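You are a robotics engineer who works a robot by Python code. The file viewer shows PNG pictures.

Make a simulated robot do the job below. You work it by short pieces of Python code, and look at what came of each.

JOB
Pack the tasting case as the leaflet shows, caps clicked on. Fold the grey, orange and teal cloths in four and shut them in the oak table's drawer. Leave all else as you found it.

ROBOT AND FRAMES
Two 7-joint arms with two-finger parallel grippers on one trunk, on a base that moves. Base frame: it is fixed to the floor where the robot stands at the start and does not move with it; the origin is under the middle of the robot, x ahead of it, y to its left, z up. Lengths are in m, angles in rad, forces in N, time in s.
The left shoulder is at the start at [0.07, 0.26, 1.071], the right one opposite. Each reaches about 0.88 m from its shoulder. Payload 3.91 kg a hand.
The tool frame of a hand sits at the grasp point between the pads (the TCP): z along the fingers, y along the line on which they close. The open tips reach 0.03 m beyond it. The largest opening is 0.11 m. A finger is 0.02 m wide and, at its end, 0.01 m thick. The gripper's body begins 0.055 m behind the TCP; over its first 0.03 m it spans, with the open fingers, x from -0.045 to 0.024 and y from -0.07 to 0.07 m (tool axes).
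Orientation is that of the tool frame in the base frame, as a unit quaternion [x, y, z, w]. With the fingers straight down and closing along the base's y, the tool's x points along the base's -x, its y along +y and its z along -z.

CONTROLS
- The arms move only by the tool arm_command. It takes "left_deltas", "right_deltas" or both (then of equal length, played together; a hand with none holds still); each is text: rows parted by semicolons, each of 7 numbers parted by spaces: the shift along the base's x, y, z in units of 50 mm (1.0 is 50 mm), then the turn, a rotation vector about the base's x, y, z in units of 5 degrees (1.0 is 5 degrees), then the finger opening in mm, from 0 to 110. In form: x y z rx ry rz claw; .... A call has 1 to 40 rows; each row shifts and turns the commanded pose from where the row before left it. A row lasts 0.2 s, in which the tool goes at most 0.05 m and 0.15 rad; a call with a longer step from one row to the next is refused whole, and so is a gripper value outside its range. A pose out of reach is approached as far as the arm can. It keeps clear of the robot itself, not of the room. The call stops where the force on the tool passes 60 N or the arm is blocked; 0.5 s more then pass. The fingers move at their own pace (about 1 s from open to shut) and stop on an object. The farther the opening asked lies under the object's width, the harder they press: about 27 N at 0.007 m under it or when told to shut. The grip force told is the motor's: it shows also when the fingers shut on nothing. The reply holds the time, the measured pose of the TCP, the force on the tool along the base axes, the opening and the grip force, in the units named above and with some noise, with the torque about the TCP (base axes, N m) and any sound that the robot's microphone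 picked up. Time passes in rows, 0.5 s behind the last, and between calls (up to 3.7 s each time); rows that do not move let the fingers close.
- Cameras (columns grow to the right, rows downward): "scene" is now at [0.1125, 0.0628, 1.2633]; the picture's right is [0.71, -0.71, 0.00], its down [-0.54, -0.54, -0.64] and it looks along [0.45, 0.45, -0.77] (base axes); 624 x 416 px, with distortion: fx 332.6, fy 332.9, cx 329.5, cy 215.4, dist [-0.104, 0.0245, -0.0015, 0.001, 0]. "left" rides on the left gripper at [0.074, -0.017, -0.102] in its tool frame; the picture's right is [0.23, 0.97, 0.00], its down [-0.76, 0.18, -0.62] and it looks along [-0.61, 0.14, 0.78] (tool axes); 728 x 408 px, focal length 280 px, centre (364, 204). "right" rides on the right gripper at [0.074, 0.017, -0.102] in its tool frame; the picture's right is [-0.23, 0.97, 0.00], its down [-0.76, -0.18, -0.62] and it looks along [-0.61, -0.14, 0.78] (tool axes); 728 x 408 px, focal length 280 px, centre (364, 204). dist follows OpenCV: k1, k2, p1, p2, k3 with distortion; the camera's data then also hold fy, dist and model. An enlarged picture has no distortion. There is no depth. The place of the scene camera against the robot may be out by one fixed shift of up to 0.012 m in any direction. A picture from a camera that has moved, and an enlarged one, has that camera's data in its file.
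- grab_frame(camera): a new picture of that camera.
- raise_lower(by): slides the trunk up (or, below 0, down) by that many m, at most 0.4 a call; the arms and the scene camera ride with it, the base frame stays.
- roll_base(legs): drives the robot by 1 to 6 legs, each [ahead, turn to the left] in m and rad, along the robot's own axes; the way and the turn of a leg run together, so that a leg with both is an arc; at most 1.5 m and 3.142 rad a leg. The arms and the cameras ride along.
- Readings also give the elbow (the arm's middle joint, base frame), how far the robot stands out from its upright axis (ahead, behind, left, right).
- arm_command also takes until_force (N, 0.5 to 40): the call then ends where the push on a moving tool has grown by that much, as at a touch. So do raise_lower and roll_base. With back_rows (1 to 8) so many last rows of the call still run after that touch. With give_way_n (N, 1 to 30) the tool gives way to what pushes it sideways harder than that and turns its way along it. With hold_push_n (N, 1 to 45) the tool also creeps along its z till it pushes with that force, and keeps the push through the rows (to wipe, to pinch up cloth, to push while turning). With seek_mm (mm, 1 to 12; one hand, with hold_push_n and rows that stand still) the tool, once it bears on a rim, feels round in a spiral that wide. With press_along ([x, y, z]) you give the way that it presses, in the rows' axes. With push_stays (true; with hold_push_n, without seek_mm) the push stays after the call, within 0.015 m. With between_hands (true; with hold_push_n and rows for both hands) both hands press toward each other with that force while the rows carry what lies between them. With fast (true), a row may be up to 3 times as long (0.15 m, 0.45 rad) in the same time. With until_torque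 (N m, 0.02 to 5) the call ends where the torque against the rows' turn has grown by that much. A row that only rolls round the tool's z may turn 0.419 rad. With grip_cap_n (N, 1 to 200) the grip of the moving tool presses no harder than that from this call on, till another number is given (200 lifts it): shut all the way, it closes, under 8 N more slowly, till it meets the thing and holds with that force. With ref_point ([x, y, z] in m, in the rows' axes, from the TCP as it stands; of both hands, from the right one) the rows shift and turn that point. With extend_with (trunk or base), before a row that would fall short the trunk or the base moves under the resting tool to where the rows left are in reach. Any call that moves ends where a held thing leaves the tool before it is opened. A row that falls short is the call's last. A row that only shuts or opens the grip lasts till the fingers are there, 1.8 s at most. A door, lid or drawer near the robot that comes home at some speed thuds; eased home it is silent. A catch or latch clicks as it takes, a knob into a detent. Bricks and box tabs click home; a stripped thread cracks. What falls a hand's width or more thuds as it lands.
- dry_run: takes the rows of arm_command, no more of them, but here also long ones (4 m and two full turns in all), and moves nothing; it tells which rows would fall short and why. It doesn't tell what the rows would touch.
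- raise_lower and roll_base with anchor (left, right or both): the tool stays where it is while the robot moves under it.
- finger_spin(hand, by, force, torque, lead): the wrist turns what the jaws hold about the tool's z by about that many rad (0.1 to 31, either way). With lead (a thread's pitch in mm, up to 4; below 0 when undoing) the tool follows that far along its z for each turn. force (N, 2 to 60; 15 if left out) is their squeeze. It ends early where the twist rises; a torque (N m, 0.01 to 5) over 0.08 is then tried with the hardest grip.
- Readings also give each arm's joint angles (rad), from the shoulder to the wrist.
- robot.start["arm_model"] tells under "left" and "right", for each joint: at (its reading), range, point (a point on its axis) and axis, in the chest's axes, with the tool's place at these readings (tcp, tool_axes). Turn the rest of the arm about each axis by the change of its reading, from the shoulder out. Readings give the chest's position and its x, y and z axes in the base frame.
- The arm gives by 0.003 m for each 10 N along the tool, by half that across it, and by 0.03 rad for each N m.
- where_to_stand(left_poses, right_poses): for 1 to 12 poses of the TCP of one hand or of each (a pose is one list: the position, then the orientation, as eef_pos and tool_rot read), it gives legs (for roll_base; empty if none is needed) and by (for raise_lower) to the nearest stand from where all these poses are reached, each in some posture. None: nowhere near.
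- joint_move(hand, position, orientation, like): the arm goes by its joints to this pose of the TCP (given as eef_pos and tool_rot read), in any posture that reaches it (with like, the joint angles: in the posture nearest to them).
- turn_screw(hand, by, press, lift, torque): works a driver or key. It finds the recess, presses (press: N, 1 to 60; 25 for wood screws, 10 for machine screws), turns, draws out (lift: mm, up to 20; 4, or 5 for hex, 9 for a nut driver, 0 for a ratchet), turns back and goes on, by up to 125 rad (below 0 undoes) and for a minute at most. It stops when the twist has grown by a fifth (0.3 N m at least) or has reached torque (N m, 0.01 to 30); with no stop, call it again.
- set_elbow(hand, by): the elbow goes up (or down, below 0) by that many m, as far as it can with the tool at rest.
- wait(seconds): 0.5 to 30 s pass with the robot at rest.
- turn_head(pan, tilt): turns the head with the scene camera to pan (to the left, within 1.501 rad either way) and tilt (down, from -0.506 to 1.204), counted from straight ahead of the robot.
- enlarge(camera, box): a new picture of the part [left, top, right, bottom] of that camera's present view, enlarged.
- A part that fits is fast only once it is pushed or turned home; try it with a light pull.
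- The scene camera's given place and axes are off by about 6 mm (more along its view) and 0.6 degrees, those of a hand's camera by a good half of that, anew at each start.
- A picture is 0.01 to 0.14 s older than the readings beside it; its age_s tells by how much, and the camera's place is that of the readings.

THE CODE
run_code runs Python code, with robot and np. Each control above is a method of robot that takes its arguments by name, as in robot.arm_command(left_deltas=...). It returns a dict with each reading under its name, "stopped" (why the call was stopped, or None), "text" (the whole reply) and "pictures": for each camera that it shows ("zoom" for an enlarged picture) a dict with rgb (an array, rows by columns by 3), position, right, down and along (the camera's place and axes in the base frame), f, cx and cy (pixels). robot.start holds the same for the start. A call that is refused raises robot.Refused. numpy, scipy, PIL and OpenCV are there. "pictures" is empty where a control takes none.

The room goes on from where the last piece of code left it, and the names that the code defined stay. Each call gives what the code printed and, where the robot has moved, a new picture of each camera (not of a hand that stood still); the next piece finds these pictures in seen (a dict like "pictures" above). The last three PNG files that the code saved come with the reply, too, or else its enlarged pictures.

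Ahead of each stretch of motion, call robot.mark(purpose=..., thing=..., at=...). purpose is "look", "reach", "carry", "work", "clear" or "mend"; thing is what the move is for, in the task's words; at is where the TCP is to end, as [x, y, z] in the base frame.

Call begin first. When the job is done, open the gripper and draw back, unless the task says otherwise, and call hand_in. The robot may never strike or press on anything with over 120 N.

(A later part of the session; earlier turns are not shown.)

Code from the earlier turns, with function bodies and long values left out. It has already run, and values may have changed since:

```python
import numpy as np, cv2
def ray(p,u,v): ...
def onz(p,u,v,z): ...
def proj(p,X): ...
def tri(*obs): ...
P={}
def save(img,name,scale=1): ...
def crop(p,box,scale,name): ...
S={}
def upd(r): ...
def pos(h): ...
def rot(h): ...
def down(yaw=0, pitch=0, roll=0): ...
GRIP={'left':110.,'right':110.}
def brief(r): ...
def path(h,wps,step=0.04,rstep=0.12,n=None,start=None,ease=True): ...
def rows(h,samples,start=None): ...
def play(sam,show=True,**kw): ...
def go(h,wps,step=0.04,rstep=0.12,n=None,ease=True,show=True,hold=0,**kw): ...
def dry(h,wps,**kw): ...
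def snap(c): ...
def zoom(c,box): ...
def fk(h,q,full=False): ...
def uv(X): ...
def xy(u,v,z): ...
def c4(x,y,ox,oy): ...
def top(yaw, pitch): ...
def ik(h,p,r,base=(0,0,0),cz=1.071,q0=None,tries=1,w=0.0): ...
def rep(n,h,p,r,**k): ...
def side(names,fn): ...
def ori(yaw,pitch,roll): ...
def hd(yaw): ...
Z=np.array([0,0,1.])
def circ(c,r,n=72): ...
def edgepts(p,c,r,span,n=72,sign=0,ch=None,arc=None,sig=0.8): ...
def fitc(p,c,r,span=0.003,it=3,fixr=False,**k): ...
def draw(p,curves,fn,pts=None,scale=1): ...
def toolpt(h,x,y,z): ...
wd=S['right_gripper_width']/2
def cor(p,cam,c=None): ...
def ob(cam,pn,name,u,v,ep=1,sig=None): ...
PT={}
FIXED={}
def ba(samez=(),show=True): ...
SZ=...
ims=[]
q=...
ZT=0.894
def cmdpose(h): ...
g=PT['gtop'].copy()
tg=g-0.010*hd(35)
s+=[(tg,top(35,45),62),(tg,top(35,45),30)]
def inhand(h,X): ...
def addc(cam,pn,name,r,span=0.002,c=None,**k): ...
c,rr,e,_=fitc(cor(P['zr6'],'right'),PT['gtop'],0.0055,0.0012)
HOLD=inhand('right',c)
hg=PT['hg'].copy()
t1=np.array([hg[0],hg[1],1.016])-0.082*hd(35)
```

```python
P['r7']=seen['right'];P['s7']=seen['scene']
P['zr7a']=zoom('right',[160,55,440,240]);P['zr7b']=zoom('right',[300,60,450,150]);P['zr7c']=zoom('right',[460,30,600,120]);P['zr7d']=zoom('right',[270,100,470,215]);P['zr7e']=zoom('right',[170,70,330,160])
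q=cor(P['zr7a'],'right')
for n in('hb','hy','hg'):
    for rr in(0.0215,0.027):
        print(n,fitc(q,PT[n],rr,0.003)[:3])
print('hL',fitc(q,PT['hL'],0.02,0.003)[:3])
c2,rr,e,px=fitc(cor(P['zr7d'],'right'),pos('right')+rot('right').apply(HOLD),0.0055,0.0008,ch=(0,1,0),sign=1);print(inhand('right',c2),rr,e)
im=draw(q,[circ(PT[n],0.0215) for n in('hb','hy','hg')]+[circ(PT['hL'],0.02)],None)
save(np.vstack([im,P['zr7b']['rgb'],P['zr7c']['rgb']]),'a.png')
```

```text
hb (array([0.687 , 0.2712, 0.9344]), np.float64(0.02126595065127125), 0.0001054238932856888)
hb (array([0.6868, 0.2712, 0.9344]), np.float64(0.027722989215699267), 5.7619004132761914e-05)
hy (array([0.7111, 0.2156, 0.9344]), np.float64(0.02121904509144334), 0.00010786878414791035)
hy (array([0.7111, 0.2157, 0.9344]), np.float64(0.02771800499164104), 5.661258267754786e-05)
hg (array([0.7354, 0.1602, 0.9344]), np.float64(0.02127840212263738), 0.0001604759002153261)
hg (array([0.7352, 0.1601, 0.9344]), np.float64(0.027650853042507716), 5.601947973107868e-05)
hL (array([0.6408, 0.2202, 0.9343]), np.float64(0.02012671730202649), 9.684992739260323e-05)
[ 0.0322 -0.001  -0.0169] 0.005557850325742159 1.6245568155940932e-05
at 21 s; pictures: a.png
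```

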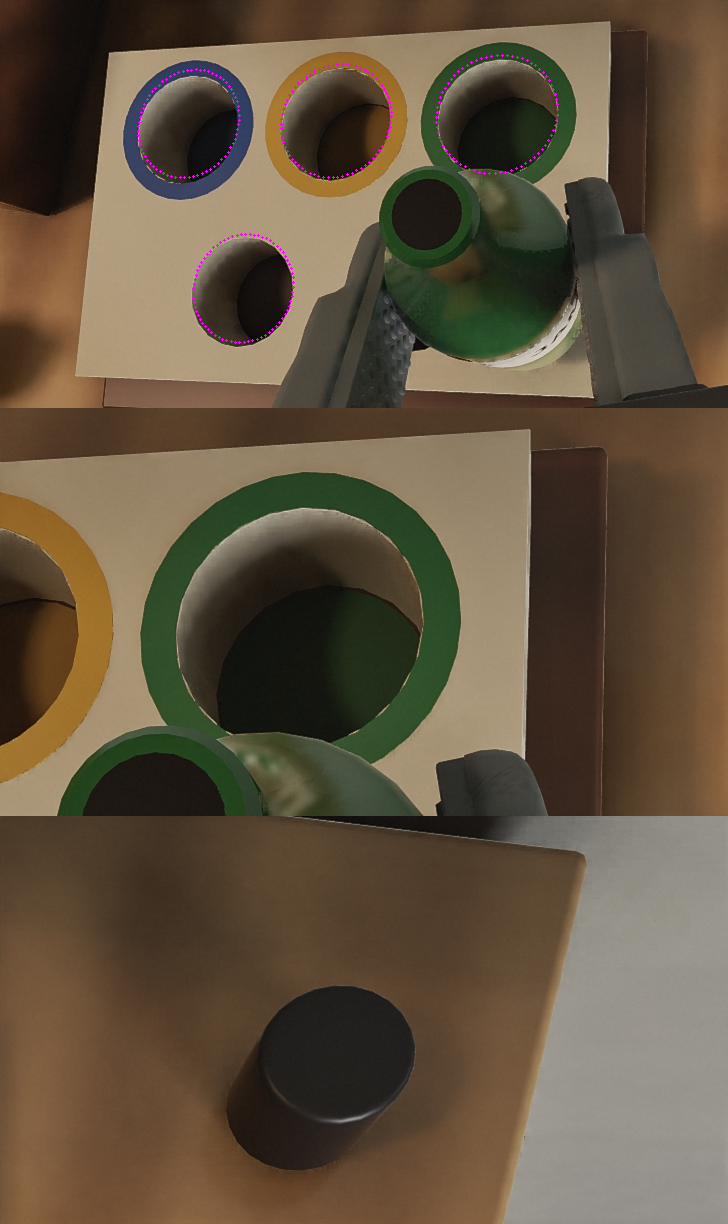

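```python
for n in('hb','hy','hg'): addc('right','zr7a',n,0.0277,0.002)
addc('right','zr7a','hL',0.020,0.003)
ob('right','zr7a','fFL',76,376);ob('right','zr7a','fBL',109,52);ob('right','zr7a','fBR',610.5,21.5)
ob('scene','z4a','fBL',106,37);ob('scene','z4a','fBR',378,43);ob('scene','z4a','cap3',489,78);ob('right','zr3','fBL',618,358,ep=0)
PT['cap3']=onz(cor(P['zr7c'],'right'),337,1053-816,0.912);addc('right','zr7c','cap3',0.011,0.002,arc=(-60,120))
# held mouth: the same point in the tool frame, on the gripper's middle plane
q=cor(P['zr7d'],'right');u,v=proj(q,c2)
HOLD=inhand('right',c2);FIXED['r7mouth']=toolpt('right',HOLD[0],0,HOLD[2]);ob('right','zr7d','r7mouth',u,v,sig=3)
print(fitc(cor(P['zr6'],'right'),PT['gtop'],0.0055,0.0012,ch=(0,1,0),sign=1)[:3])
ba(SZ)
print(np.linalg.norm(PT['hb']-PT['hg']),np.linalg.norm(PT['hL']-PT['hR']),np.linalg.norm(PT['fBL']-PT['fBR']),np.linalg.norm(PT['fBL']-PT['fFL']))
```

```text
hb [0.6869 0.2712 0.9344] 0.02773 7e-05 72
hy [0.7111 0.2157 0.9344] 0.02772 4e-05 72
hg [0.7352 0.1602 0.9344] 0.02765 6e-05 64
hL [0.6408 0.2202 0.9343] 0.02013 0.0001 71
cap3 [0.8089 0.0561 0.912 ] 0.01252 4e-05 37
(array([0.5286, 0.0555, 0.9953]), np.float64(0.006102074093014613), 0.0002731940230912425)
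left [ 0.0021  0.0006  0.0013 -0.0004  0.0024 -0.0007] +- [0.0026 0.0018 0.0021 0.0046 0.0049 0.0045]
right [ 0.0054 -0.0011  0.0008  0.0014 -0.0056 -0.0045] +- [0.0003 0.0003 0.0008 0.0016 0.0009 0.0022]
scene [-0.0016  0.0104 -0.0051  0.0042  0.0063  0.0031] +- [0.002  0.0016 0.0016 0.0026 0.0029 0.0024]
epoch0 [ 0.0002 -0.0002 -0.0013]
btop       [0.5188 0.1534 0.9955] +- [0.0003 0.0007 0.0009]
cap2       [0.4516 0.3956 0.913 ] +- [0.0009 0.0013 0.0011]
cap3       [0.8082 0.0563 0.9129] +- [0.0008 0.0005 0.0012]
fBL        [0.7018 0.3174 0.9355] +- [0.0006 0.0009 0.0011]
fBR        [0.7799 0.1374 0.9355] +- [0.0006 0.0005 0.0011]
fFL        [0.5843 0.2659 0.9354] +- [0.0005 0.0006 0.001 ]
fFR        [0.6628 0.0868 0.9355] +- [0.0013 0.0007 0.0011]
glass1     [0.4582 0.3164 0.9575] +- [0.0007 0.0013 0.0011]
glass2     [0.4908 0.2292 0.9575] +- [0.0006 0.001  0.0011]
gtop       [0.5285 0.0554 0.9955] +- [0.0003 0.0004 0.0009]
hL         [0.6408 0.2192 0.9354] +- [0.0004 0.0006 0.001 ]
hR         [0.6666 0.1601 0.9355] +- [0.0012 0.0009 0.0011]
hb         [0.6866 0.27   0.9355] +- [0.0005 0.0007 0.001 ]
hg         [0.7348 0.1596 0.9355] +- [0.0005 0.0005 0.0011]
hy         [0.7107 0.2147 0.9355] +- [0.0005 0.0006 0.0011]
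knob       [0.6713 0.4749 1.0431] +- [0.0024 0.0028 0.0014]
ytop       [0.5322 0.3721 0.9955] +- [0.0011 0.0011 0.0009]
worst [('zr7d', 'r7mouth', np.float64(2.8)), ('z4a', 'cap3', np.float64(1.7)), ('zr3', 'btop', np.float64(1.6)), ('zr4b', 'gtop', np.float64(1.0)), ('z3a', 'fFL', np.float64(1.0))] med 0.3712300436874226
0.12036354887427922 0.06438750335386208 0.19614830104639044 0.12827971999848006
at 21 s; pictures: none, as the robot has not moved
```

```python
q=cor(P['zr7d'],'right');c2,rr,e,px=fitc(q,c2,0.0055,0.0008,ch=(0,1,0),sign=1);print(inhand('right',c2),rr)
def flat(h,X,yaw):
    d=np.array(X)-pos(h);return np.array([d@hd(yaw),d@hd(yaw+90),d[2]])
Rg=top(35,45)
HB=np.array([0.0321,-0.0004,-0.017])+Rg.inv().apply(-Z*0.101)
def tcp_for(X,r,H): return np.array(X)-r.apply(H)
hg=PT['hg']
t2=tcp_for([hg[0],hg[1],0.9355+0.004],Rg,HB);print(t2)
r=go('right',[(t2+Z*0.008-0.006*hd(35),Rg),(t2,Rg)],step=0.025)
print('bottom',pos('right')+rot('right').apply(HB),'hole',hg)
```

```text
[ 0.0322 -0.0008 -0.0169] 0.005542961851533375
[0.7263 0.1532 1.0058]
t=22.7 stopped=None
 left: p=[0.2457, 0.5796, 1.0344] z=[ 0.    -0.002 -1.   ] y=[-0.256  0.967 -0.002] F=[0.0, -0.2, 0.1] T=[0.03, 0.01, 0.0] w=0.1099 g=0.0 elb=[0.006, 0.576, 1.357]
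 right: p=[0.726, 0.1537, 1.0062] z=[ 0.581  0.405 -0.706] y=[ 0.575 -0.818  0.004] F=[-0.1, 0.1, -1.5] T=[-0.05, -0.06, -0.02] w=0.0389 g=23.5 elb=[0.499, -0.163, 1.274]
  | right joints allow a turn about the tool's z of: [4.363, -2.618]
bottom [0.7347 0.16   0.9399] hole [0.7348 0.1596 0.9355]
at 23 s; pictures: scene, right
```

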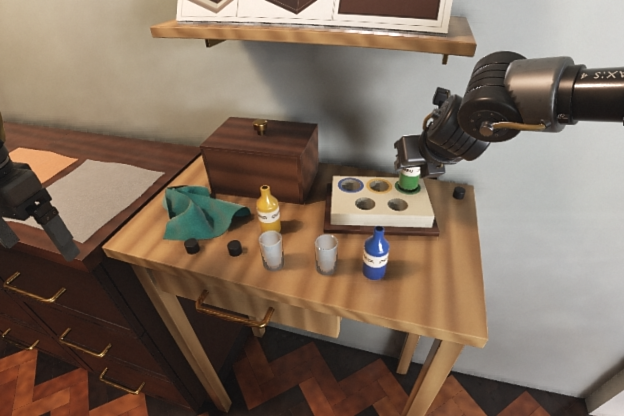

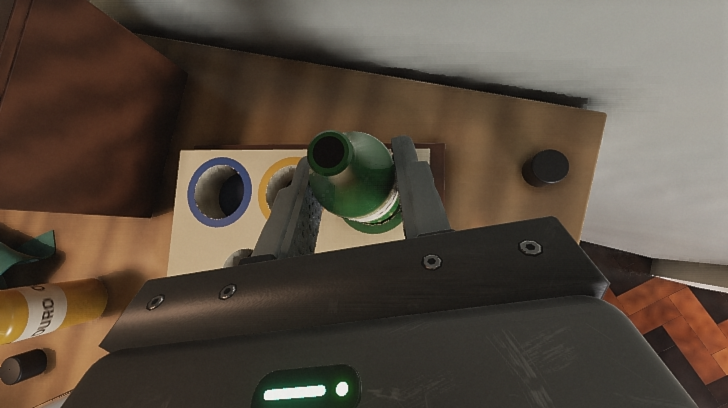

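```python
P['zr8a']=zoom('right',[160,135,320,240]);P['zr8b']=zoom('right',[480,130,620,210]);P['zr8c']=zoom('right',[310,165,440,245])
addc('right','zr8a','hb',0.0277,0.002);addc('right','zr8b','cap3',0.0125,0.002,arc=(-90,80))
ba(SZ,show=False);print(PT['hb'],PT['hg'],PT['cap3'])
q=cor(P['zr8c'],'right');b=pos('right')+rot('right').apply(HB)
draw(q,[circ(PT['hg'],0.0275),circ(b+Z*0.001,0.02)],'a.png',scale=1.5)
```

```text
hb [0.6864 0.2695 0.9355] 0.0276 4e-05 72
cap3 [0.8082 0.0558 0.9129] 0.01246 4e-05 35
[0.6867 0.2694 0.936 ] [0.7347 0.1594 0.936 ] [0.8078 0.0561 0.9135]
at 23 s; pictures: a.png
```

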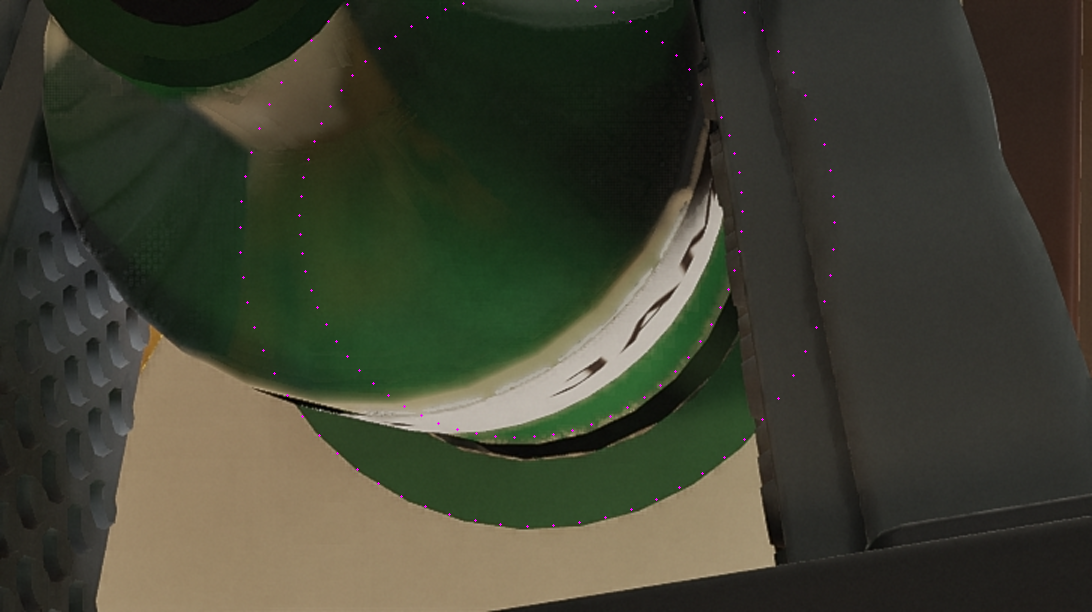

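```python
p=pos('right');rr=rot('right')
r=go('right',[(p+[0,-0.0004,-0.038],rr)],step=0.005,ease=False,until_force=5)
print('bottom',pos('right')+rot('right').apply(HB))
```

```text
t=25.1 stopped=stopped in row 8 (right hand): the force on the tool changed by as much as was asked; the commanded pose now lies on the row's line, as far along as the tool got
 left: p=[0.2455, 0.5793, 1.0346] z=[ 0.    -0.002 -1.   ] y=[-0.256  0.967 -0.002] F=[0.0, -0.1, 0.1] T=[0.02, 0.0, 0.0] w=0.1099 g=0.1 elb=[0.006, 0.576, 1.357]
 right: p=[0.7258, 0.1527, 0.9726] z=[ 0.583  0.404 -0.705] y=[ 0.574 -0.819  0.006] F=[-0.1, 0.2, 0.7] T=[-0.05, -0.01, -0.03] w=0.0389 g=23.9 elb=[0.507, -0.162, 1.253]
  | right joints allow a turn about the tool's z of: [6.283, -2.618]
  | stopped in row 8 (right hand): the force on the tool changed by as much as was asked; the commanded pose now lies on the row's line, as far along as the tool got
bottom [0.7347 0.159  0.9063]
at 25 s; pictures: scene, right
```

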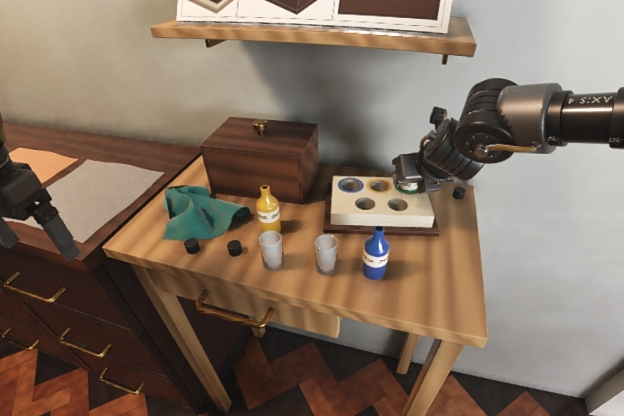

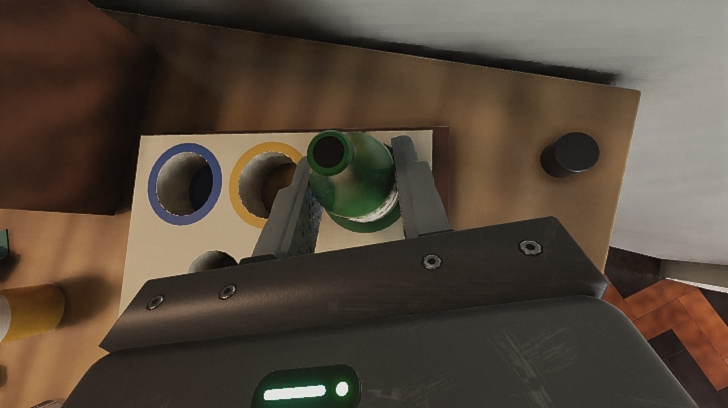

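```python
P['zr9a']=zoom('right',[120,120,300,240]);addc('right','zr9a','hb',0.0277,0.002)
P['zr9b']=zoom('right',[500,115,640,195]);addc('right','zr9b','cap3',0.0125,0.002,arc=(-100,60))
ba(SZ,show=False);print(PT['hb'],PT['hg'],PT['cap3'],PT['btop'],PT['ytop'])
p=pos('right');rr=rot('right')
b=PT['btop'].copy();b[2]=ZT+0.066;tb=b-0.010*hd(42)
sR=[(p,rr,60)]+path('right',[(p-0.03*hd(35)+Z*0.04,top(35,45),60),(p-0.07*hd(35)+Z*0.068,top(36,45),62),(tb-0.03*hd(42)+Z*0.078+[0.02,-0.01,0],top(41,45),62),(tb-0.03*hd(42)+Z*0.06,top(42,45),62),(tb-0.015*hd(42)+Z*0.03,top(42,45),62),(tb,top(42,45),60)],step=0.02,start=(p,rr,60))
y=PT['ytop'].copy();y[2]=ZT+0.073;ty=y-0.014*hd(-15)
hovL=ty-0.045*hd(-15)+Z*0.065
wl=[((0.31,0.54,1.06),ori(5,12,-60),95),((0.40,0.46,1.06),ori(-5,28,-120),80),(hovL,ori(-15,45,-180),64)]
sL=path('left',wl,rstep=0.135)
print(len(sR),len(sL))
n=max(len(sR),len(sL))
print(robot.dry_run(left_deltas=rows('left',sL+[sL[-1]]*(n-len(sL))),right_deltas=rows('right',sR+[sR[-1]]*(n-len(sR))))['text'])
```

```text
hb [0.6869 0.2695 0.936 ] 0.02759 7e-05 72
cap3 [0.8083 0.056  0.9135] 0.01233 3e-05 33
[0.6868 0.2696 0.9358] [0.7348 0.1594 0.9358] [0.808  0.056  0.9134] [0.5189 0.1533 0.9956] [0.5327 0.3722 0.9957]
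21 23
left hand would fall short: row 6, 7, 8, 9, 10, 11, 12, 13, 14, 15, 16, 17, 18, 19, 20, 21, 22, 23 (row 6: joint 7 at its end (1 is at the shoulder); short by 0.008 m and 0.087 rad; another posture of the arm reaches the last pose; with extend_with the robot looks for a place from which the rows are in reach)
at 25 s; pictures: scene, 058_zoom.png, 059_zoom.png
```

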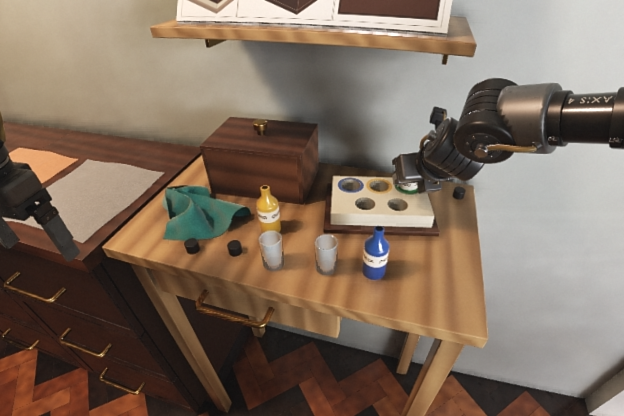

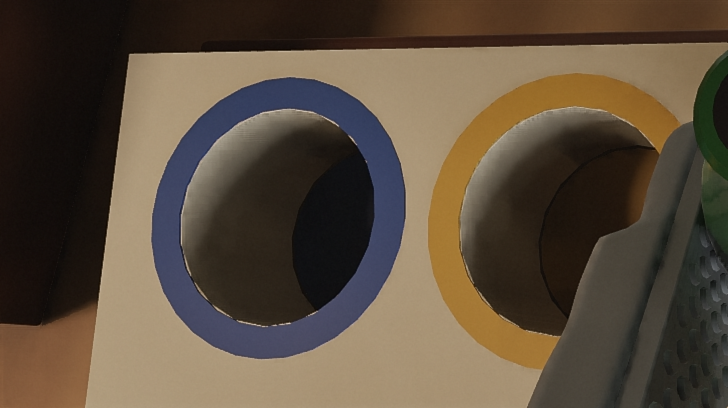

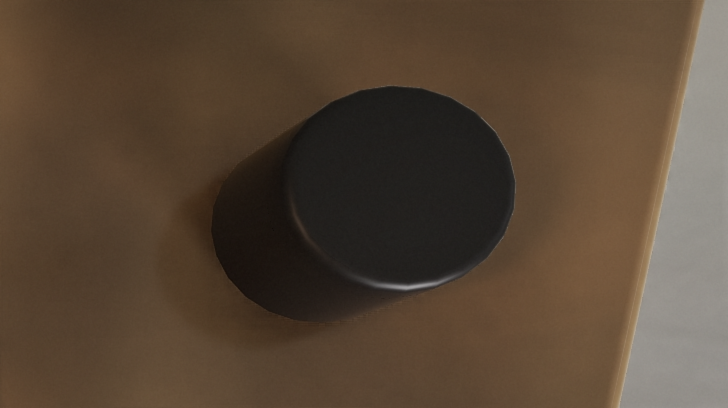

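```python
wl=[((0.31,0.54,1.06),ori(12,12,60),95),((0.40,0.46,1.06),ori(5,28,120),80),(hovL,ori(-15,45,180),64)]
sL=path('left',wl,rstep=0.138)
print(len(sR),len(sL))
def dry2(sL,sR):
    n=max(len(sR),len(sL))
    t=robot.dry_run(left_deltas=rows('left',sL+[sL[-1]]*(n-len(sL))),right_deltas=rows('right',sR+[sR[-1]]*(n-len(sR))))['text'];print(t);return 'every row is in reach' in t
dry2(sL,sR)
```

```text
21 29
every row is in reach
at 25 s; pictures: scene
```

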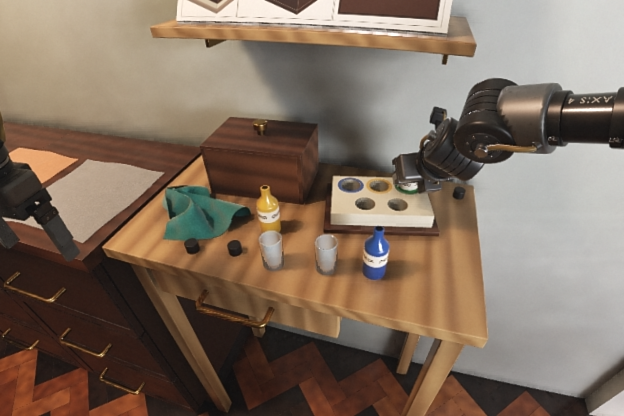

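```python
robot.mark(purpose='clear',thing='green bottle',at=(p-0.03*hd(35)+Z*0.04).tolist())
r=play({'right':[(p,rr,60)]},show=False);print(r['right_gripper_width'])
robot.mark(purpose='reach',thing='blue bottle (right hand), yellow bottle (left hand)',at=tb.tolist())
sR=path('right',[(p-0.03*hd(35)+Z*0.04,top(35,45),60),(p-0.07*hd(35)+Z*0.068,top(36,45),62),(tb-0.03*hd(42)+Z*0.078+[0.02,-0.01,0],top(41,45),62),(tb-0.03*hd(42)+Z*0.06,top(42,45),62),(tb-0.015*hd(42)+Z*0.03,top(42,45),62),(tb,top(42,45),60)],n=len(sL))
r=play({'left':sL,'right':sR});print(S['left_joint angles'])
```

```text
0.0599
t=32.3 stopped=None
 left: p=[0.4766, 0.3886, 1.0318] z=[ 0.684 -0.186 -0.706] y=[-0.262 -0.965  0.001] F=[0.0, 0.1, 0.2] T=[0.03, 0.0, -0.02] w=0.064 g=0.0 elb=[0.137, 0.572, 1.333]
 right: p=[0.5119, 0.1459, 0.9601] z=[ 0.523  0.475 -0.708] y=[ 0.669 -0.743 -0.005] F=[-0.1, 0.1, 0.4] T=[-0.07, -0.02, -0.03] w=0.0599 g=0.1 elb=[0.478, -0.133, 1.303]
  | left joints allow a turn about the tool's z of: [2.094, -3.84]
  | right joints allow a turn about the tool's z of: [2.967, -2.967]
[-0.661, 2.34, 0.583, 2.238, -0.429, -0.216, -0.845]
at 32 s; pictures: scene, right, left
```

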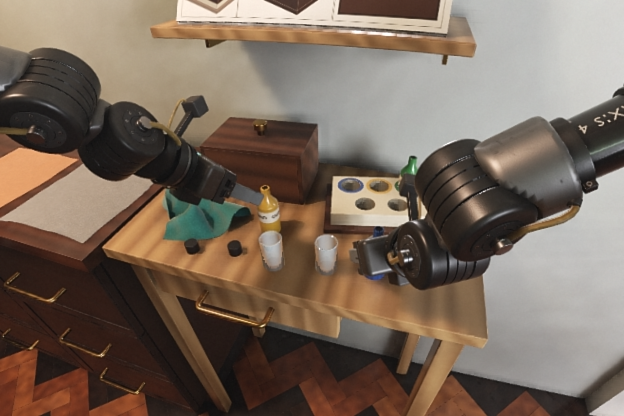

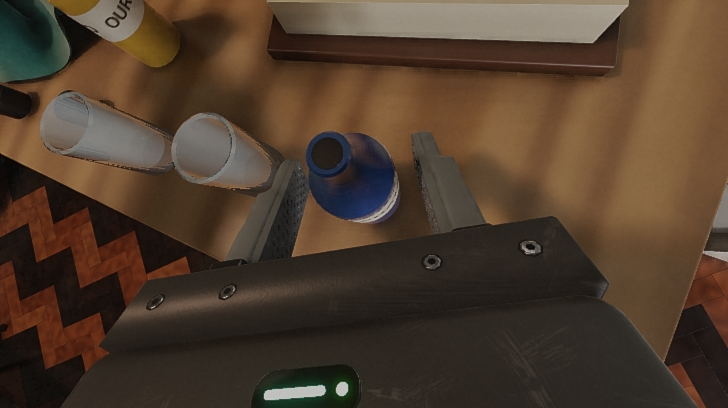

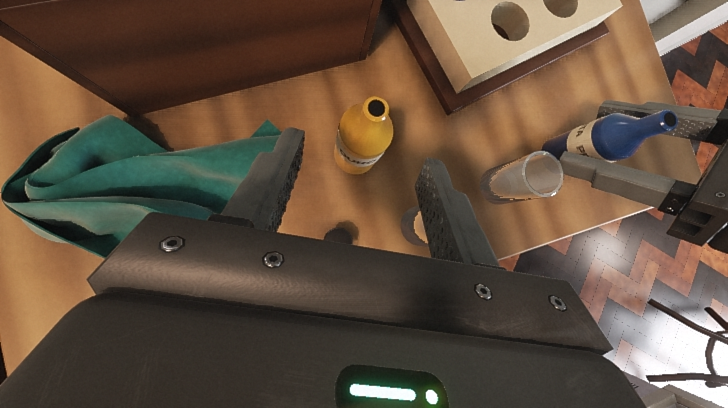

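```python
P['l10']=seen['left'];P['r10']=seen['right'];P['s10']=seen['scene']
P['zl10a']=zoom('left',[270,85,460,195]);P['zl10b']=zoom('left',[430,0,640,120]);P['zl10c']=zoom('left',[480,90,700,215]);P['zr10a']=zoom('right',[30,75,290,205])
side(['zl10a','zl10b','zl10c','zr10a'],'a.png')
wd=S['left_gripper_width']/2
for sy in(-1,1):
    for sx in(-1,1): print(sy,sx,proj(cor(P['zl10a'],'left'),toolpt('left',sx*0.0095,sy*wd,0.03)))
```

```text
y0 0
y0 408
y0 816
y0 1224
-1 -1 [120.5473 288.761 ]
-1 1 [133.1453 167.7105]
1 -1 [540.2986 371.6475]
1 1 [584.7863 264.5657]
at 32 s; pictures: a.png
```

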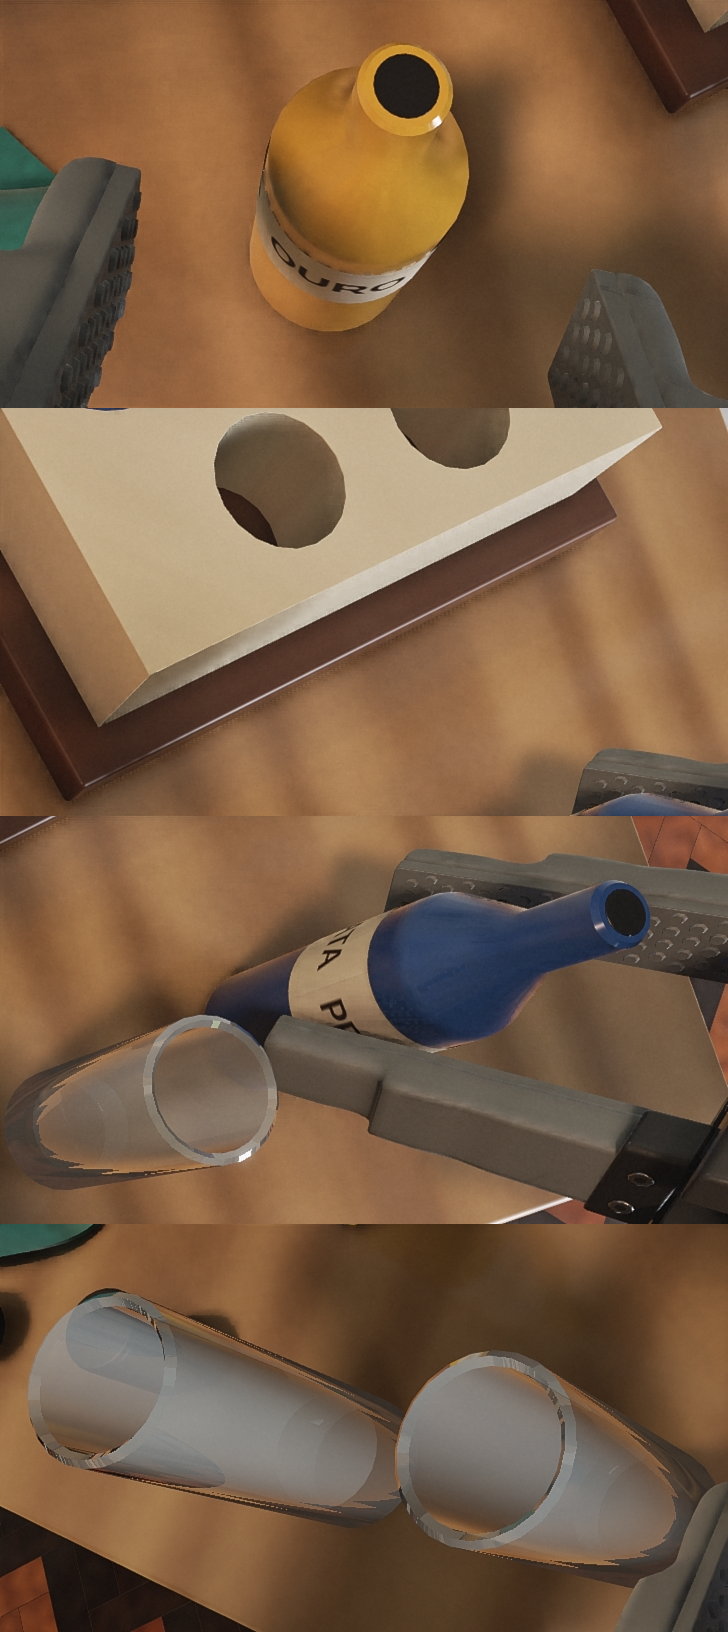

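```python
addc('left','zl10a','ytop',0.0055,0.002,c=onz(cor(P['zl10a'],'left'),406,86,0.9956),ch=(1,1,0),sign=1)
addc('left','zl10b','hL',0.020,0.003,c=onz(cor(P['zl10b'],'left'),280,72,0.9358))
addc('left','zl10c','btop',0.0055,0.0015,c=onz(cor(P['zl10c'],'left'),625,96,0.9956),ch=(0,0,1),sign=1)
ob('left','zl10b','fFL',149,675-408);ob('left','zl10b','fFR',661,428-408)
ob('left','zl10c','glass2',210,1090.5-816);ob('right','zr10a','glass2',487,1450-1224);ob('right','zr10a','glass1',102.5,1380-1224)
for n,(x,y),(u,v) in(('f1',(0.0095,-wd),(139,169)),('f2',(0.0095,wd),(591,269)),('f3',(-0.0095,wd),(548,374))):
    FIXED['l10'+n]=toolpt('left',x,y,0.03);ob('left','zl10a','l10'+n,u,v,sig=3)
ba(SZ)
p=pos('right');rr=rot('right')
r=play({'right':[(p,rr,30)]})
P['zr11']=zoom('right',[270,100,470,215])
c,rad,e,_=fitc(cor(P['zr11'],'right'),PT['btop'],0.0055,0.001,ch=(0,0,1),sign=1);print(c,rad,e,inhand('right',c))
HB=inhand('right',c-Z*0.101);HM=inhand('right',c);print(HB)
```

```text
ytop [0.532  0.3679 0.9956] 0.00548 0.0 72
hL [0.64   0.214  0.9358] 0.02003 6e-05 66
btop [0.5174 0.1476 0.9956] 0.00556 6e-05 72
left [ 0.001   0.0013  0.001   0.0048 -0.0031 -0.0051] +- [0.0006 0.0006 0.0008 0.0026 0.0019 0.0011]
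right [ 0.0053 -0.0008  0.0001  0.0014 -0.0059 -0.0025] +- [0.0003 0.0003 0.0007 0.0011 0.0008 0.001 ]
scene [-0.0001  0.011  -0.0046  0.0068  0.0056  0.004 ] +- [0.0016 0.0015 0.0014 0.0023 0.0024 0.0016]
epoch0 [-0.0005 -0.0001 -0.0019]
btop       [0.5186 0.1523 0.997 ] +- [0.0003 0.0004 0.0007]
cap2       [0.4514 0.3935 0.9154] +- [0.0005 0.0004 0.0007]
cap3       [0.807  0.0562 0.9154] +- [0.0004 0.0003 0.0007]
fBL        [0.7017 0.316  0.9373] +- [0.0004 0.0006 0.0007]
fBR        [0.779  0.1368 0.9373] +- [0.0004 0.0004 0.0007]
fFL        [0.5846 0.265  0.9373] +- [0.0004 0.0003 0.0006]
fFR        [0.6617 0.0864 0.9373] +- [0.0006 0.0006 0.0007]
glass1     [0.4585 0.3156 0.9587] +- [0.0004 0.0006 0.0006]
glass2     [0.491  0.2284 0.9587] +- [0.0003 0.0003 0.0006]
gtop       [0.528  0.0549 0.9971] +- [0.0003 0.0003 0.0007]
hL         [0.6408 0.2181 0.9374] +- [0.0004 0.0004 0.0007]
hR         [0.6661 0.1594 0.9373] +- [0.0012 0.0008 0.0007]
hb         [0.6866 0.2688 0.9373] +- [0.0003 0.0004 0.0006]
hg         [0.7342 0.159  0.9373] +- [0.0004 0.0004 0.0007]
hy         [0.7103 0.2138 0.9373] +- [0.0004 0.0004 0.0007]
knob       [0.6713 0.4733 1.0447] +- [0.002  0.0026 0.0012]
ytop       [0.5322 0.3702 0.9973] +- [0.0004 0.0004 0.0007]
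worst [('zr7d', 'r7mouth', np.float64(3.6)), ('zl10a', 'l10f1', np.float64(2.4)), ('zr4a', 'glass1', np.float64(1.9)), ('z4a', 'cap3', np.float64(1.7)), ('zr4a', 'ytop', np.float64(1.7))] med 0.5922970957975439
t=33.1 stopped=None
 left: p=[0.4764, 0.3887, 1.0319] z=[ 0.684 -0.186 -0.706] y=[-0.262 -0.965  0.001] F=[0.1, 0.1, 0.0] T=[0.02, -0.01, -0.03] w=0.064 g=0.1 elb=[0.137, 0.572, 1.333]
 right: p=[0.5121, 0.1461, 0.96] z=[ 0.525  0.474 -0.707] y=[ 0.668 -0.744 -0.003] F=[0.1, 0.2, 0.8] T=[-0.07, -0.05, -0.02] w=0.0394 g=25.6 elb=[0.478, -0.132, 1.303]
  | right joints allow a turn about the tool's z of: [2.967, -2.967]
[0.5188 0.1526 0.997 ] 0.0054963781061862895 2.0983009968238934e-05 [ 0.0327 -0.0005 -0.0195]
[-0.0387 -0.0002  0.0519]
at 33 s; pictures: scene, right, 072_zoom.png
```

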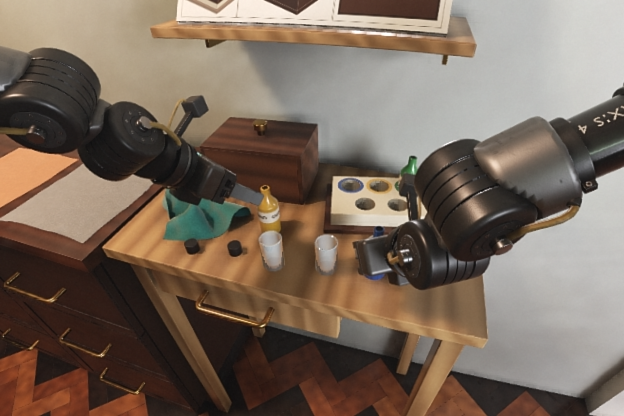

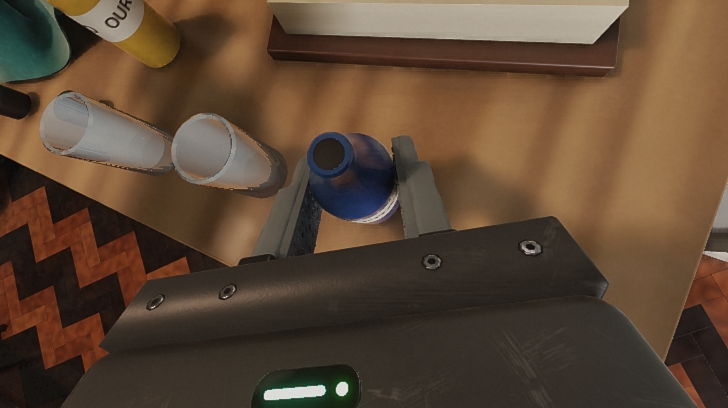

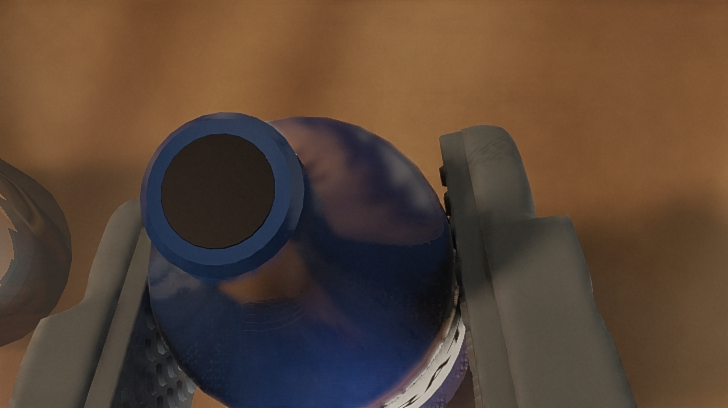

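```python
Rb=top(42,45);hb=PT['hb']+[0,0.0003,0]
t2=tcp_for([hb[0],hb[1],hb[2]+0.004],Rb,HB);print(t2)
p=pos('right')
w=[(p+Z*0.03,Rb),(p+Z*0.058+0.03*hd(35),Rb),(t2+Z*0.012-0.02*hd(35),Rb),(t2,Rb)]
dry('right',w+[(t2-Z*0.036,Rb)])
robot.mark(purpose='carry',thing='blue bottle',at=(t2-Z*0.034).tolist())
r=go('right',w,step=0.03)
b=pos('right')+rot('right').apply(HB);print('bottom',b,'hole',hb)
P['zr12']=zoom('right',[310,165,440,245]);q=cor(P['zr12'],'right')
print(fitc(q,hb,0.0275,0.002,fixr=True,arc=(185,255))[:3])
draw(q,[circ(hb,0.0275),circ(b+Z*0.001,0.02)],'a.png',scale=1.3)
```

```text
[0.6798 0.2627 1.0054]
every row is in reach
t=36.0 stopped=None
 left: p=[0.4766, 0.3888, 1.0317] z=[ 0.684 -0.186 -0.706] y=[-0.262 -0.965  0.001] F=[0.0, 0.0, 0.0] T=[0.04, -0.02, -0.01] w=0.064 g=0.0 elb=[0.137, 0.571, 1.333]
 right: p=[0.6801, 0.263, 1.0051] z=[ 0.526  0.476 -0.705] y=[ 0.669 -0.743 -0.003] F=[-0.3, 0.2, -1.2] T=[-0.08, -0.04, -0.06] w=0.0394 g=25.6 elb=[0.478, -0.08, 1.26]
  | right joints allow a turn about the tool's z of: [5.411, -2.793]
bottom [0.6869 0.2697 0.9411] hole [0.6866 0.2691 0.9373]
(array([0.6866, 0.2693, 0.9373]), 0.0275, 3.374119363292426e-05)
at 36 s; pictures: scene, right, a.png
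```

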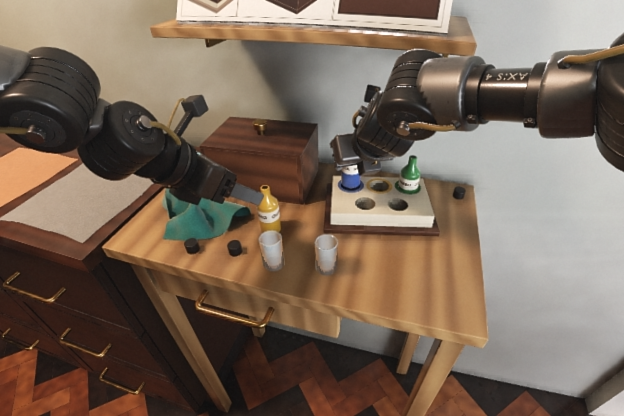

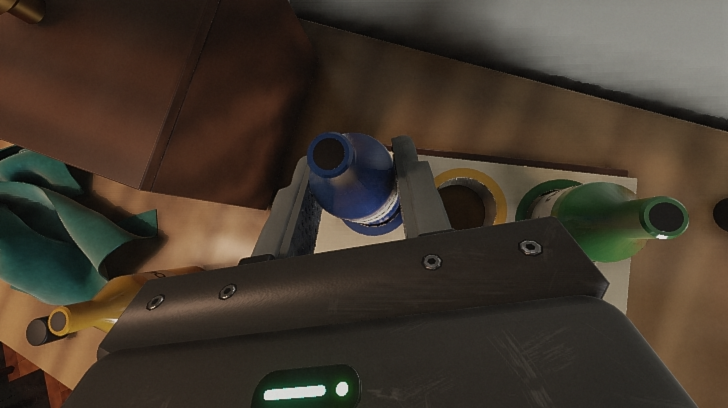

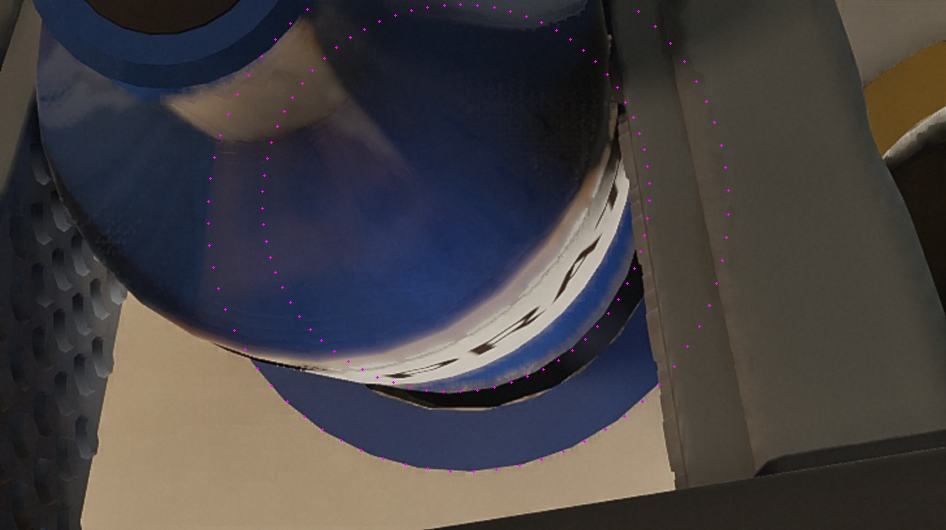

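```python
p=pos('right');rr=rot('right')
r=go('right',[(p+[0,-0.0002,-0.038],rr)],step=0.005,ease=False,until_force=5)
print('bottom',pos('right')+rot('right').apply(HB))
```

```text
t=38.3 stopped=stopped in row 8 (right hand): the force on the tool changed by as much as was asked; the commanded pose now lies on the row's line, as far along as the tool got
 left: p=[0.4765, 0.3887, 1.0317] z=[ 0.684 -0.186 -0.706] y=[-0.262 -0.965  0.001] F=[-0.2, -0.1, 0.2] T=[0.05, -0.02, 0.0] w=0.064 g=0.0 elb=[0.137, 0.572, 1.333]
 right: p=[0.6799, 0.2629, 0.9722] z=[ 0.526  0.474 -0.706] y=[ 0.668 -0.744 -0.002] F=[0.1, 0.2, -1.4] T=[-0.06, -0.02, -0.02] w=0.0394 g=25.1 elb=[0.484, -0.078, 1.239]
  | right joints allow a turn about the tool's z of: [5.585, -2.618]
  | stopped in row 8 (right hand): the force on the tool changed by as much as was asked; the commanded pose now lies on the row's line, as far along as the tool got
bottom [0.6867 0.2694 0.9082]
at 38 s; pictures: scene, right
```

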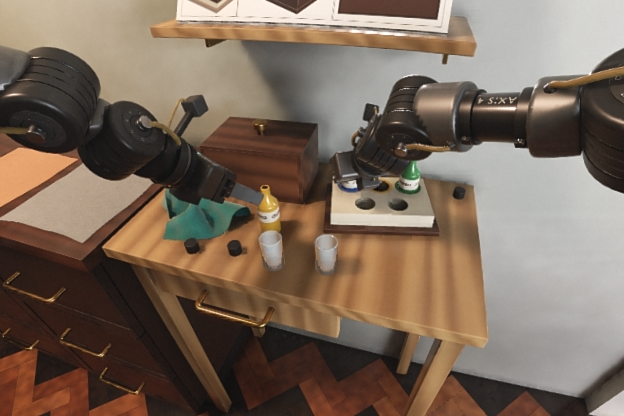

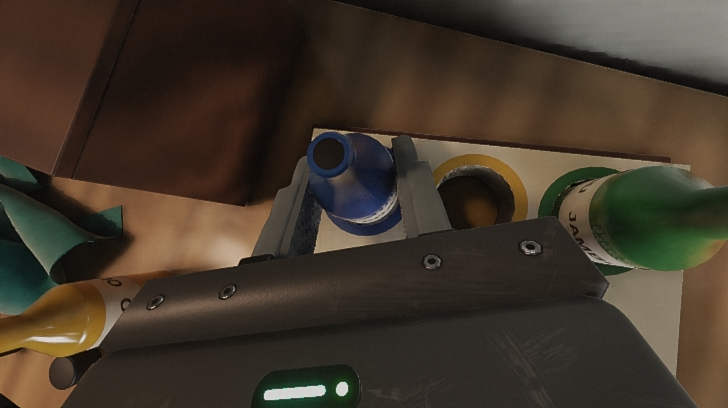

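```python
c,rad,e,_=fitc(cor(P['zl10a'],'left'),PT['ytop'],0.0055,0.001,ch=(1,1,0),sign=1);print(c,rad)
ZT=0.8957
y=c.copy();y[2]=ZT+0.072;ty=y-0.014*hd(-15)
Ry=top(-15,45);Ry2=top(22,45)
th=np.array([PT['hy'][0],PT['hy'][1],PT['hy'][2]+0.004+0.072])-0.014*hd(22)
wl=[(ty-0.02*hd(-15)+Z*0.03,Ry),(ty,Ry),(ty+Z*0.05,Ry),(th-0.08*hd(22)+Z*0.015,Ry2),(th,Ry2),(th-Z*0.036,Ry2)]
dry('left',wl)
p=pos('right');rr=rot('right')
c3=PT['cap3'];Rc=top(28,45)
tc=np.array([c3[0],c3[1],ZT+0.0283+0.0025])-0.0141*hd(28);print(tc)
hovc=tc-0.03*hd(28)+Z*0.05
wr=[(p-0.035*hd(42)+Z*0.04,top(42,45),58),(p-0.07*hd(42)+Z*0.07,top(40,45),55),((0.66,0.10,1.05),top(35,45),50),((0.73,0.03,1.02),Rc,48),(hovc,Rc,48),(tc,Rc,48)]
dry('right',wr)
```

```text
[0.5322 0.37   0.9973] 0.005440491243032646
left hand would fall short: row 7, 8, 9, 10, 11, 12, 13 (row 7: joint 1, 2 at its end (1 is at the shoulder); short by 0.036 m and 0.105 rad; the last pose is in reach with the trunk moved by 0.15 m; with extend_with the robot looks for a place from which the rows are in reach)
[0.7946 0.0496 0.9265]
every row is in reach
at 38 s; pictures: scene
```

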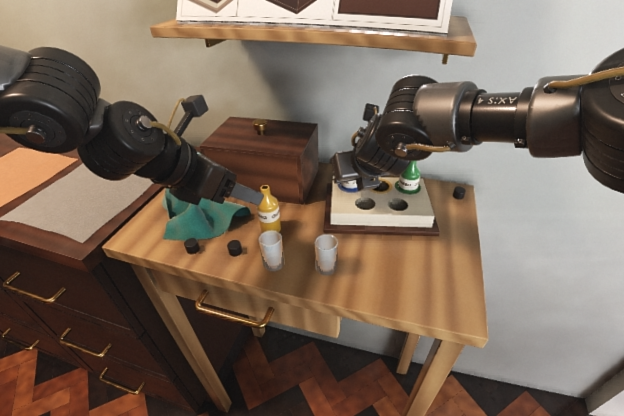

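```python
def base():
    x,y,a=S['robot x, y, heading'];c=S['chest position'];return dict(base=(c[0],c[1],a),cz=c[2])
def world(h,q):
    T,A,pts,ax=fk(h,q,True);C=np.array(S['chest axes']).T;c=np.array(S['chest position'])
    return C@T+c,C@A,pts@C.T+c
def jpath(h,q0,q1,n=9):
    for f in np.linspace(0,1,n):
        q=np.array(q0)*(1-f)+f*np.array(q1);T,A,pts=world(h,q);print(round(f,2),'tcp',T.round(3),'z',A[:,2].round(2),'elbow',pts[3].round(2),'wrist',pts[5].round(2))
q0=S['left_joint angles']
b=ik('left',pos('left'),rot('left'),q0=[1.8,0.9,-1.8,2.1,-1,-0.4,-0.6],**base());print(b[2],b[3])
jpath('left',q0,b[3])
for n,pp,rr_ in(('yel',ty,Ry),('hole',th,Ry2)): rep(n,'left',pp,rr_,q0=b[3],**base())
rep('yel','right',y-0.014*hd(50),top(50,45),q0=S['right_joint angles'],**base())
rep('hole','right',th,Ry2,q0=S['right_joint angles'],**base())
```

```text
0.00035293917990108576 [ 1.9321  1.011  -1.6732  2.2283 -1.0122 -0.2352 -0.8829]
0.0 tcp [0.477 0.388 1.033] z [ 0.69 -0.19 -0.7 ] elbow [0.14 0.57 1.33] wrist [0.35 0.42 1.17]
0.12 tcp [0.437 0.504 1.068] z [ 0.76  0.02 -0.65] elbow [0.04 0.59 1.33] wrist [0.29 0.5  1.19]
0.25 tcp [0.39  0.575 1.07 ] z [ 0.78  0.12 -0.62] elbow [-0.04  0.61  1.29] wrist [0.24 0.55 1.19]
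0.38 tcp [0.363 0.599 1.045] z [ 0.79  0.12 -0.6 ] elbow [-0.07  0.63  1.23] wrist [0.21 0.58 1.16]
0.5 tcp [0.37  0.581 1.012] z [ 0.8   0.03 -0.59] elbow [-0.07  0.64  1.17] wrist [0.22 0.58 1.13]
0.62 tcp [0.401 0.533 0.993] z [ 0.8  -0.1  -0.59] elbow [-0.03  0.65  1.12] wrist [0.25 0.55 1.11]
0.75 tcp [0.437 0.471 0.994] z [ 0.77 -0.21 -0.6 ] elbow [0.04 0.65 1.11] wrist [0.29 0.51 1.11]
0.88 tcp [0.463 0.416 1.008] z [ 0.72 -0.26 -0.64] elbow [0.1  0.64 1.14] wrist [0.33 0.47 1.13]
1.0 tcp [0.477 0.388 1.032] z [ 0.68 -0.19 -0.71] elbow [0.15 0.62 1.21] wrist [0.35 0.42 1.17]
yel         l err=0.00 marg=0.41 q=[ 1.68  0.92 -1.6   2.1  -0.94 -0.38 -1.01] elbow=[0.19 0.61 1.16]
hole        l err=0.00 marg=0.28 q=[ 1.95 -0.07 -1.97  1.25 -1.18 -0.29 -0.13] elbow=[0.38 0.31 1.26]
yel         r err=0.00 marg=0.13 q=[ 1.7  -0.27 -1.62  1.29 -1.04 -0.48 -0.71] elbow=[ 0.46 -0.01  1.18]
hole        r err=0.00 marg=0.36 q=[ 1.87 -0.04 -1.81  1.22 -1.11 -0.35 -0.43] elbow=[ 0.49 -0.09  1.23]
at 38 s; pictures: none, as the robot has not moved
```

```python
cap1=onz(cor(P['z4b'],'scene'),155,737-414,0.9154);print('cap1',cap1)
pa=np.array([0.37,0.53,1.07]);Ra=top(-5,45)
qa=ik('left',pa,Ra,q0=q0,w=0.05,**base())[3];print(qa)
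pb=np.array([cap1[0],cap1[1],0])-0.055*hd(-8)+Z*1.03;Rb_=top(-8,45);print(pb)
for qi in([1.2,1.3,-1.2,2.2,-1,-0.4,-0.9],[1.8,1.1,-1.7,2.2,-1,-0.4,-0.6]):
    b=ik('left',pb,Rb_,q0=qi,w=0.05,**base());print(b[2],b[3]);jpath('left',qa,b[3],7)
print('direct');jpath('left',q0,b[3],7)
tc1=np.array([cap1[0],cap1[1],ZT+0.031])-0.0141*hd(-8)
rep('cap1','left',tc1,Rb_,q0=b[3],w=0.05,**base())
```

```text
cap1 [0.4192 0.4692 0.9154]
[-0.0104  1.9172  0.205   2.2633 -0.7773  0.0129 -1.023 ]
[0.3647 0.4768 1.03  ]
0.001092308485102525 [ 1.7236  1.4118 -1.2865  2.4326 -1.2052 -0.1255 -0.9212]
0.0 tcp [0.371 0.529 1.07 ] z [ 0.7  -0.06 -0.71] elbow [-0.04  0.62  1.26] wrist [0.24 0.54 1.2 ]
0.17 tcp [0.346 0.549 1.06 ] z [ 0.72 -0.03 -0.69] elbow [-0.07  0.63  1.23] wrist [0.21 0.56 1.19]
0.33 tcp [0.334 0.55  1.044] z [ 0.73 -0.04 -0.68] elbow [-0.08  0.63  1.2 ] wrist [0.2  0.56 1.17]
0.5 tcp [0.335 0.537 1.031] z [ 0.73 -0.07 -0.68] elbow [-0.07  0.64  1.16] wrist [0.2  0.55 1.16]
0.67 tcp [0.344 0.516 1.023] z [ 0.73 -0.1  -0.68] elbow [-0.05  0.64  1.14] wrist [0.21 0.54 1.15]
0.83 tcp [0.356 0.493 1.023] z [ 0.71 -0.12 -0.69] elbow [-0.02  0.65  1.14] wrist [0.22 0.52 1.15]
1.0 tcp [0.366 0.476 1.03 ] z [ 0.7  -0.1  -0.71] elbow [0.01 0.65 1.15] wrist [0.23 0.5  1.16]
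0.0009162804892177975 [ 1.9568  1.4172 -1.5565  2.4309 -1.1512 -0.1306 -0.9251]
0.0 tcp [0.371 0.529 1.07 ] z [ 0.7  -0.06 -0.71] elbow [-0.04  0.62  1.26] wrist [0.24 0.54 1.2 ]
0.17 tcp [0.344 0.552 1.059] z [ 0.72 -0.03 -0.69] elbow [-0.07  0.63  1.23] wrist [0.21 0.56 1.19]
0.33 tcp [0.332 0.552 1.042] z [ 0.73 -0.04 -0.68] elbow [-0.09  0.63  1.19] wrist [0.19 0.56 1.17]
0.5 tcp [0.335 0.537 1.028] z [ 0.74 -0.08 -0.67] elbow [-0.08  0.64  1.16] wrist [0.2  0.55 1.15]
0.67 tcp [0.346 0.513 1.02 ] z [ 0.73 -0.12 -0.67] elbow [-0.05  0.64  1.14] wrist [0.21 0.54 1.15]
0.83 tcp [0.358 0.49  1.021] z [ 0.72 -0.13 -0.68] elbow [-0.02  0.65  1.14] wrist [0.22 0.52 1.15]
1.0 tcp [0.366 0.476 1.03 ] z [ 0.7  -0.1  -0.71] elbow [0.01 0.65 1.16] wrist [0.23 0.5  1.16]
direct
0.0 tcp [0.477 0.388 1.033] z [ 0.69 -0.19 -0.7 ] elbow [0.14 0.57 1.33] wrist [0.35 0.42 1.17]
0.17 tcp [0.416 0.516 1.079] z [ 0.74  0.07 -0.67] elbow [0.02 0.59 1.34] wrist [0.28 0.5  1.21]
0.33 tcp [0.349 0.582 1.081] z [ 0.75  0.17 -0.64] elbow [-0.07  0.6   1.3 ] wrist [0.21 0.55 1.2 ]
0.5 tcp [0.317 0.591 1.052] z [ 0.75  0.13 -0.64] elbow [-0.11  0.61  1.23] wrist [0.17 0.57 1.17]
0.67 tcp [0.325 0.558 1.024] z [ 0.76  0.02 -0.65] elbow [-0.1   0.63  1.17] wrist [0.18 0.56 1.15]
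0.83 tcp [0.349 0.51  1.017] z [ 0.74 -0.09 -0.66] elbow [-0.05  0.65  1.14] wrist [0.21 0.53 1.14]
1.0 tcp [0.366 0.476 1.03 ] z [ 0.7  -0.1  -0.71] elbow [0.01 0.65 1.16] wrist [0.23 0.5  1.16]
cap1        l err=0.00 marg=0.20 q=[ 1.52  1.34 -1.56  2.31 -0.84 -0.41 -1.17] elbow=[0.04 0.65 1.13]
at 38 s; pictures: none, as the robot has not moved
```

```python
p=pos('right');rr=rot('right')
y=PT['ytop'].copy();y[2]=ZT+0.072;YW=50;Ry=top(YW,45);ty=y-0.014*hd(YW)
hovy=ty-0.03*hd(YW)+Z*0.062
wr=[(p-0.03*hd(42)+Z*0.04,top(42,45),58),(p-0.07*hd(42)+Z*0.072,top(44,45),60),(hovy+[0.03,-0.05,0.012],top(48,45),60),(hovy,Ry,60)]
GRIP['right']=58
sR=path('right',wr,step=0.025);sL=path('left',[((0.43,0.43,1.06),top(-12,45),55),(pa,Ra,48)],step=0.03)
Ry2=top(25,45);th=np.array([PT['hy'][0],PT['hy'][1],PT['hy'][2]+0.004+0.072])-0.014*hd(25)
dry('right',wr+[(ty,Ry),(ty+Z*0.06,Ry),(th-0.08*hd(25)+Z*0.015,Ry2),(th,Ry2),(th-Z*0.036,Ry2)])
if dry2(sL,sR):
    robot.mark(purpose='clear',thing='blue bottle',at=(p-0.03*hd(42)+Z*0.04).tolist())
    r=play({'right':[(p,rr,58)]},show=False);print(r['right_gripper_width'])
    robot.mark(purpose='reach',thing='yellow bottle (right hand), cap (left hand)',at=ty.tolist())
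    r=play({'left':sL,'right':sR});print(S['left_joint angles'],S['right_joint angles'])
```

```text
every row is in reach
every row is in reach
0.0583
t=42.2 stopped=None
 left: p=[0.3702, 0.5294, 1.0699] z=[ 0.702 -0.062 -0.709] y=[-0.084 -0.996  0.004] F=[0.1, 0.0, 0.2] T=[0.03, 0.0, -0.02] w=0.0489 g=0.0 elb=[-0.038, 0.627, 1.253]
 right: p=[0.5041, 0.3359, 1.0295] z=[ 0.456  0.535 -0.711] y=[ 0.765 -0.644  0.006] F=[-0.1, 0.0, 0.3] T=[-0.05, -0.02, -0.03] w=0.0583 g=0.1 elb=[0.422, -0.023, 1.302]
  | left joints allow a turn about the tool's z of: [1.92, -4.014]
  | right joints allow a turn about the tool's z of: [3.665, -0.698]
[-0.04, 1.876, 0.279, 2.264, -0.841, 0.012, -1.018] [2.1, -0.279, -1.918, 1.494, -0.843, -0.197, -0.325]
at 42 s; pictures: scene, right, left
```

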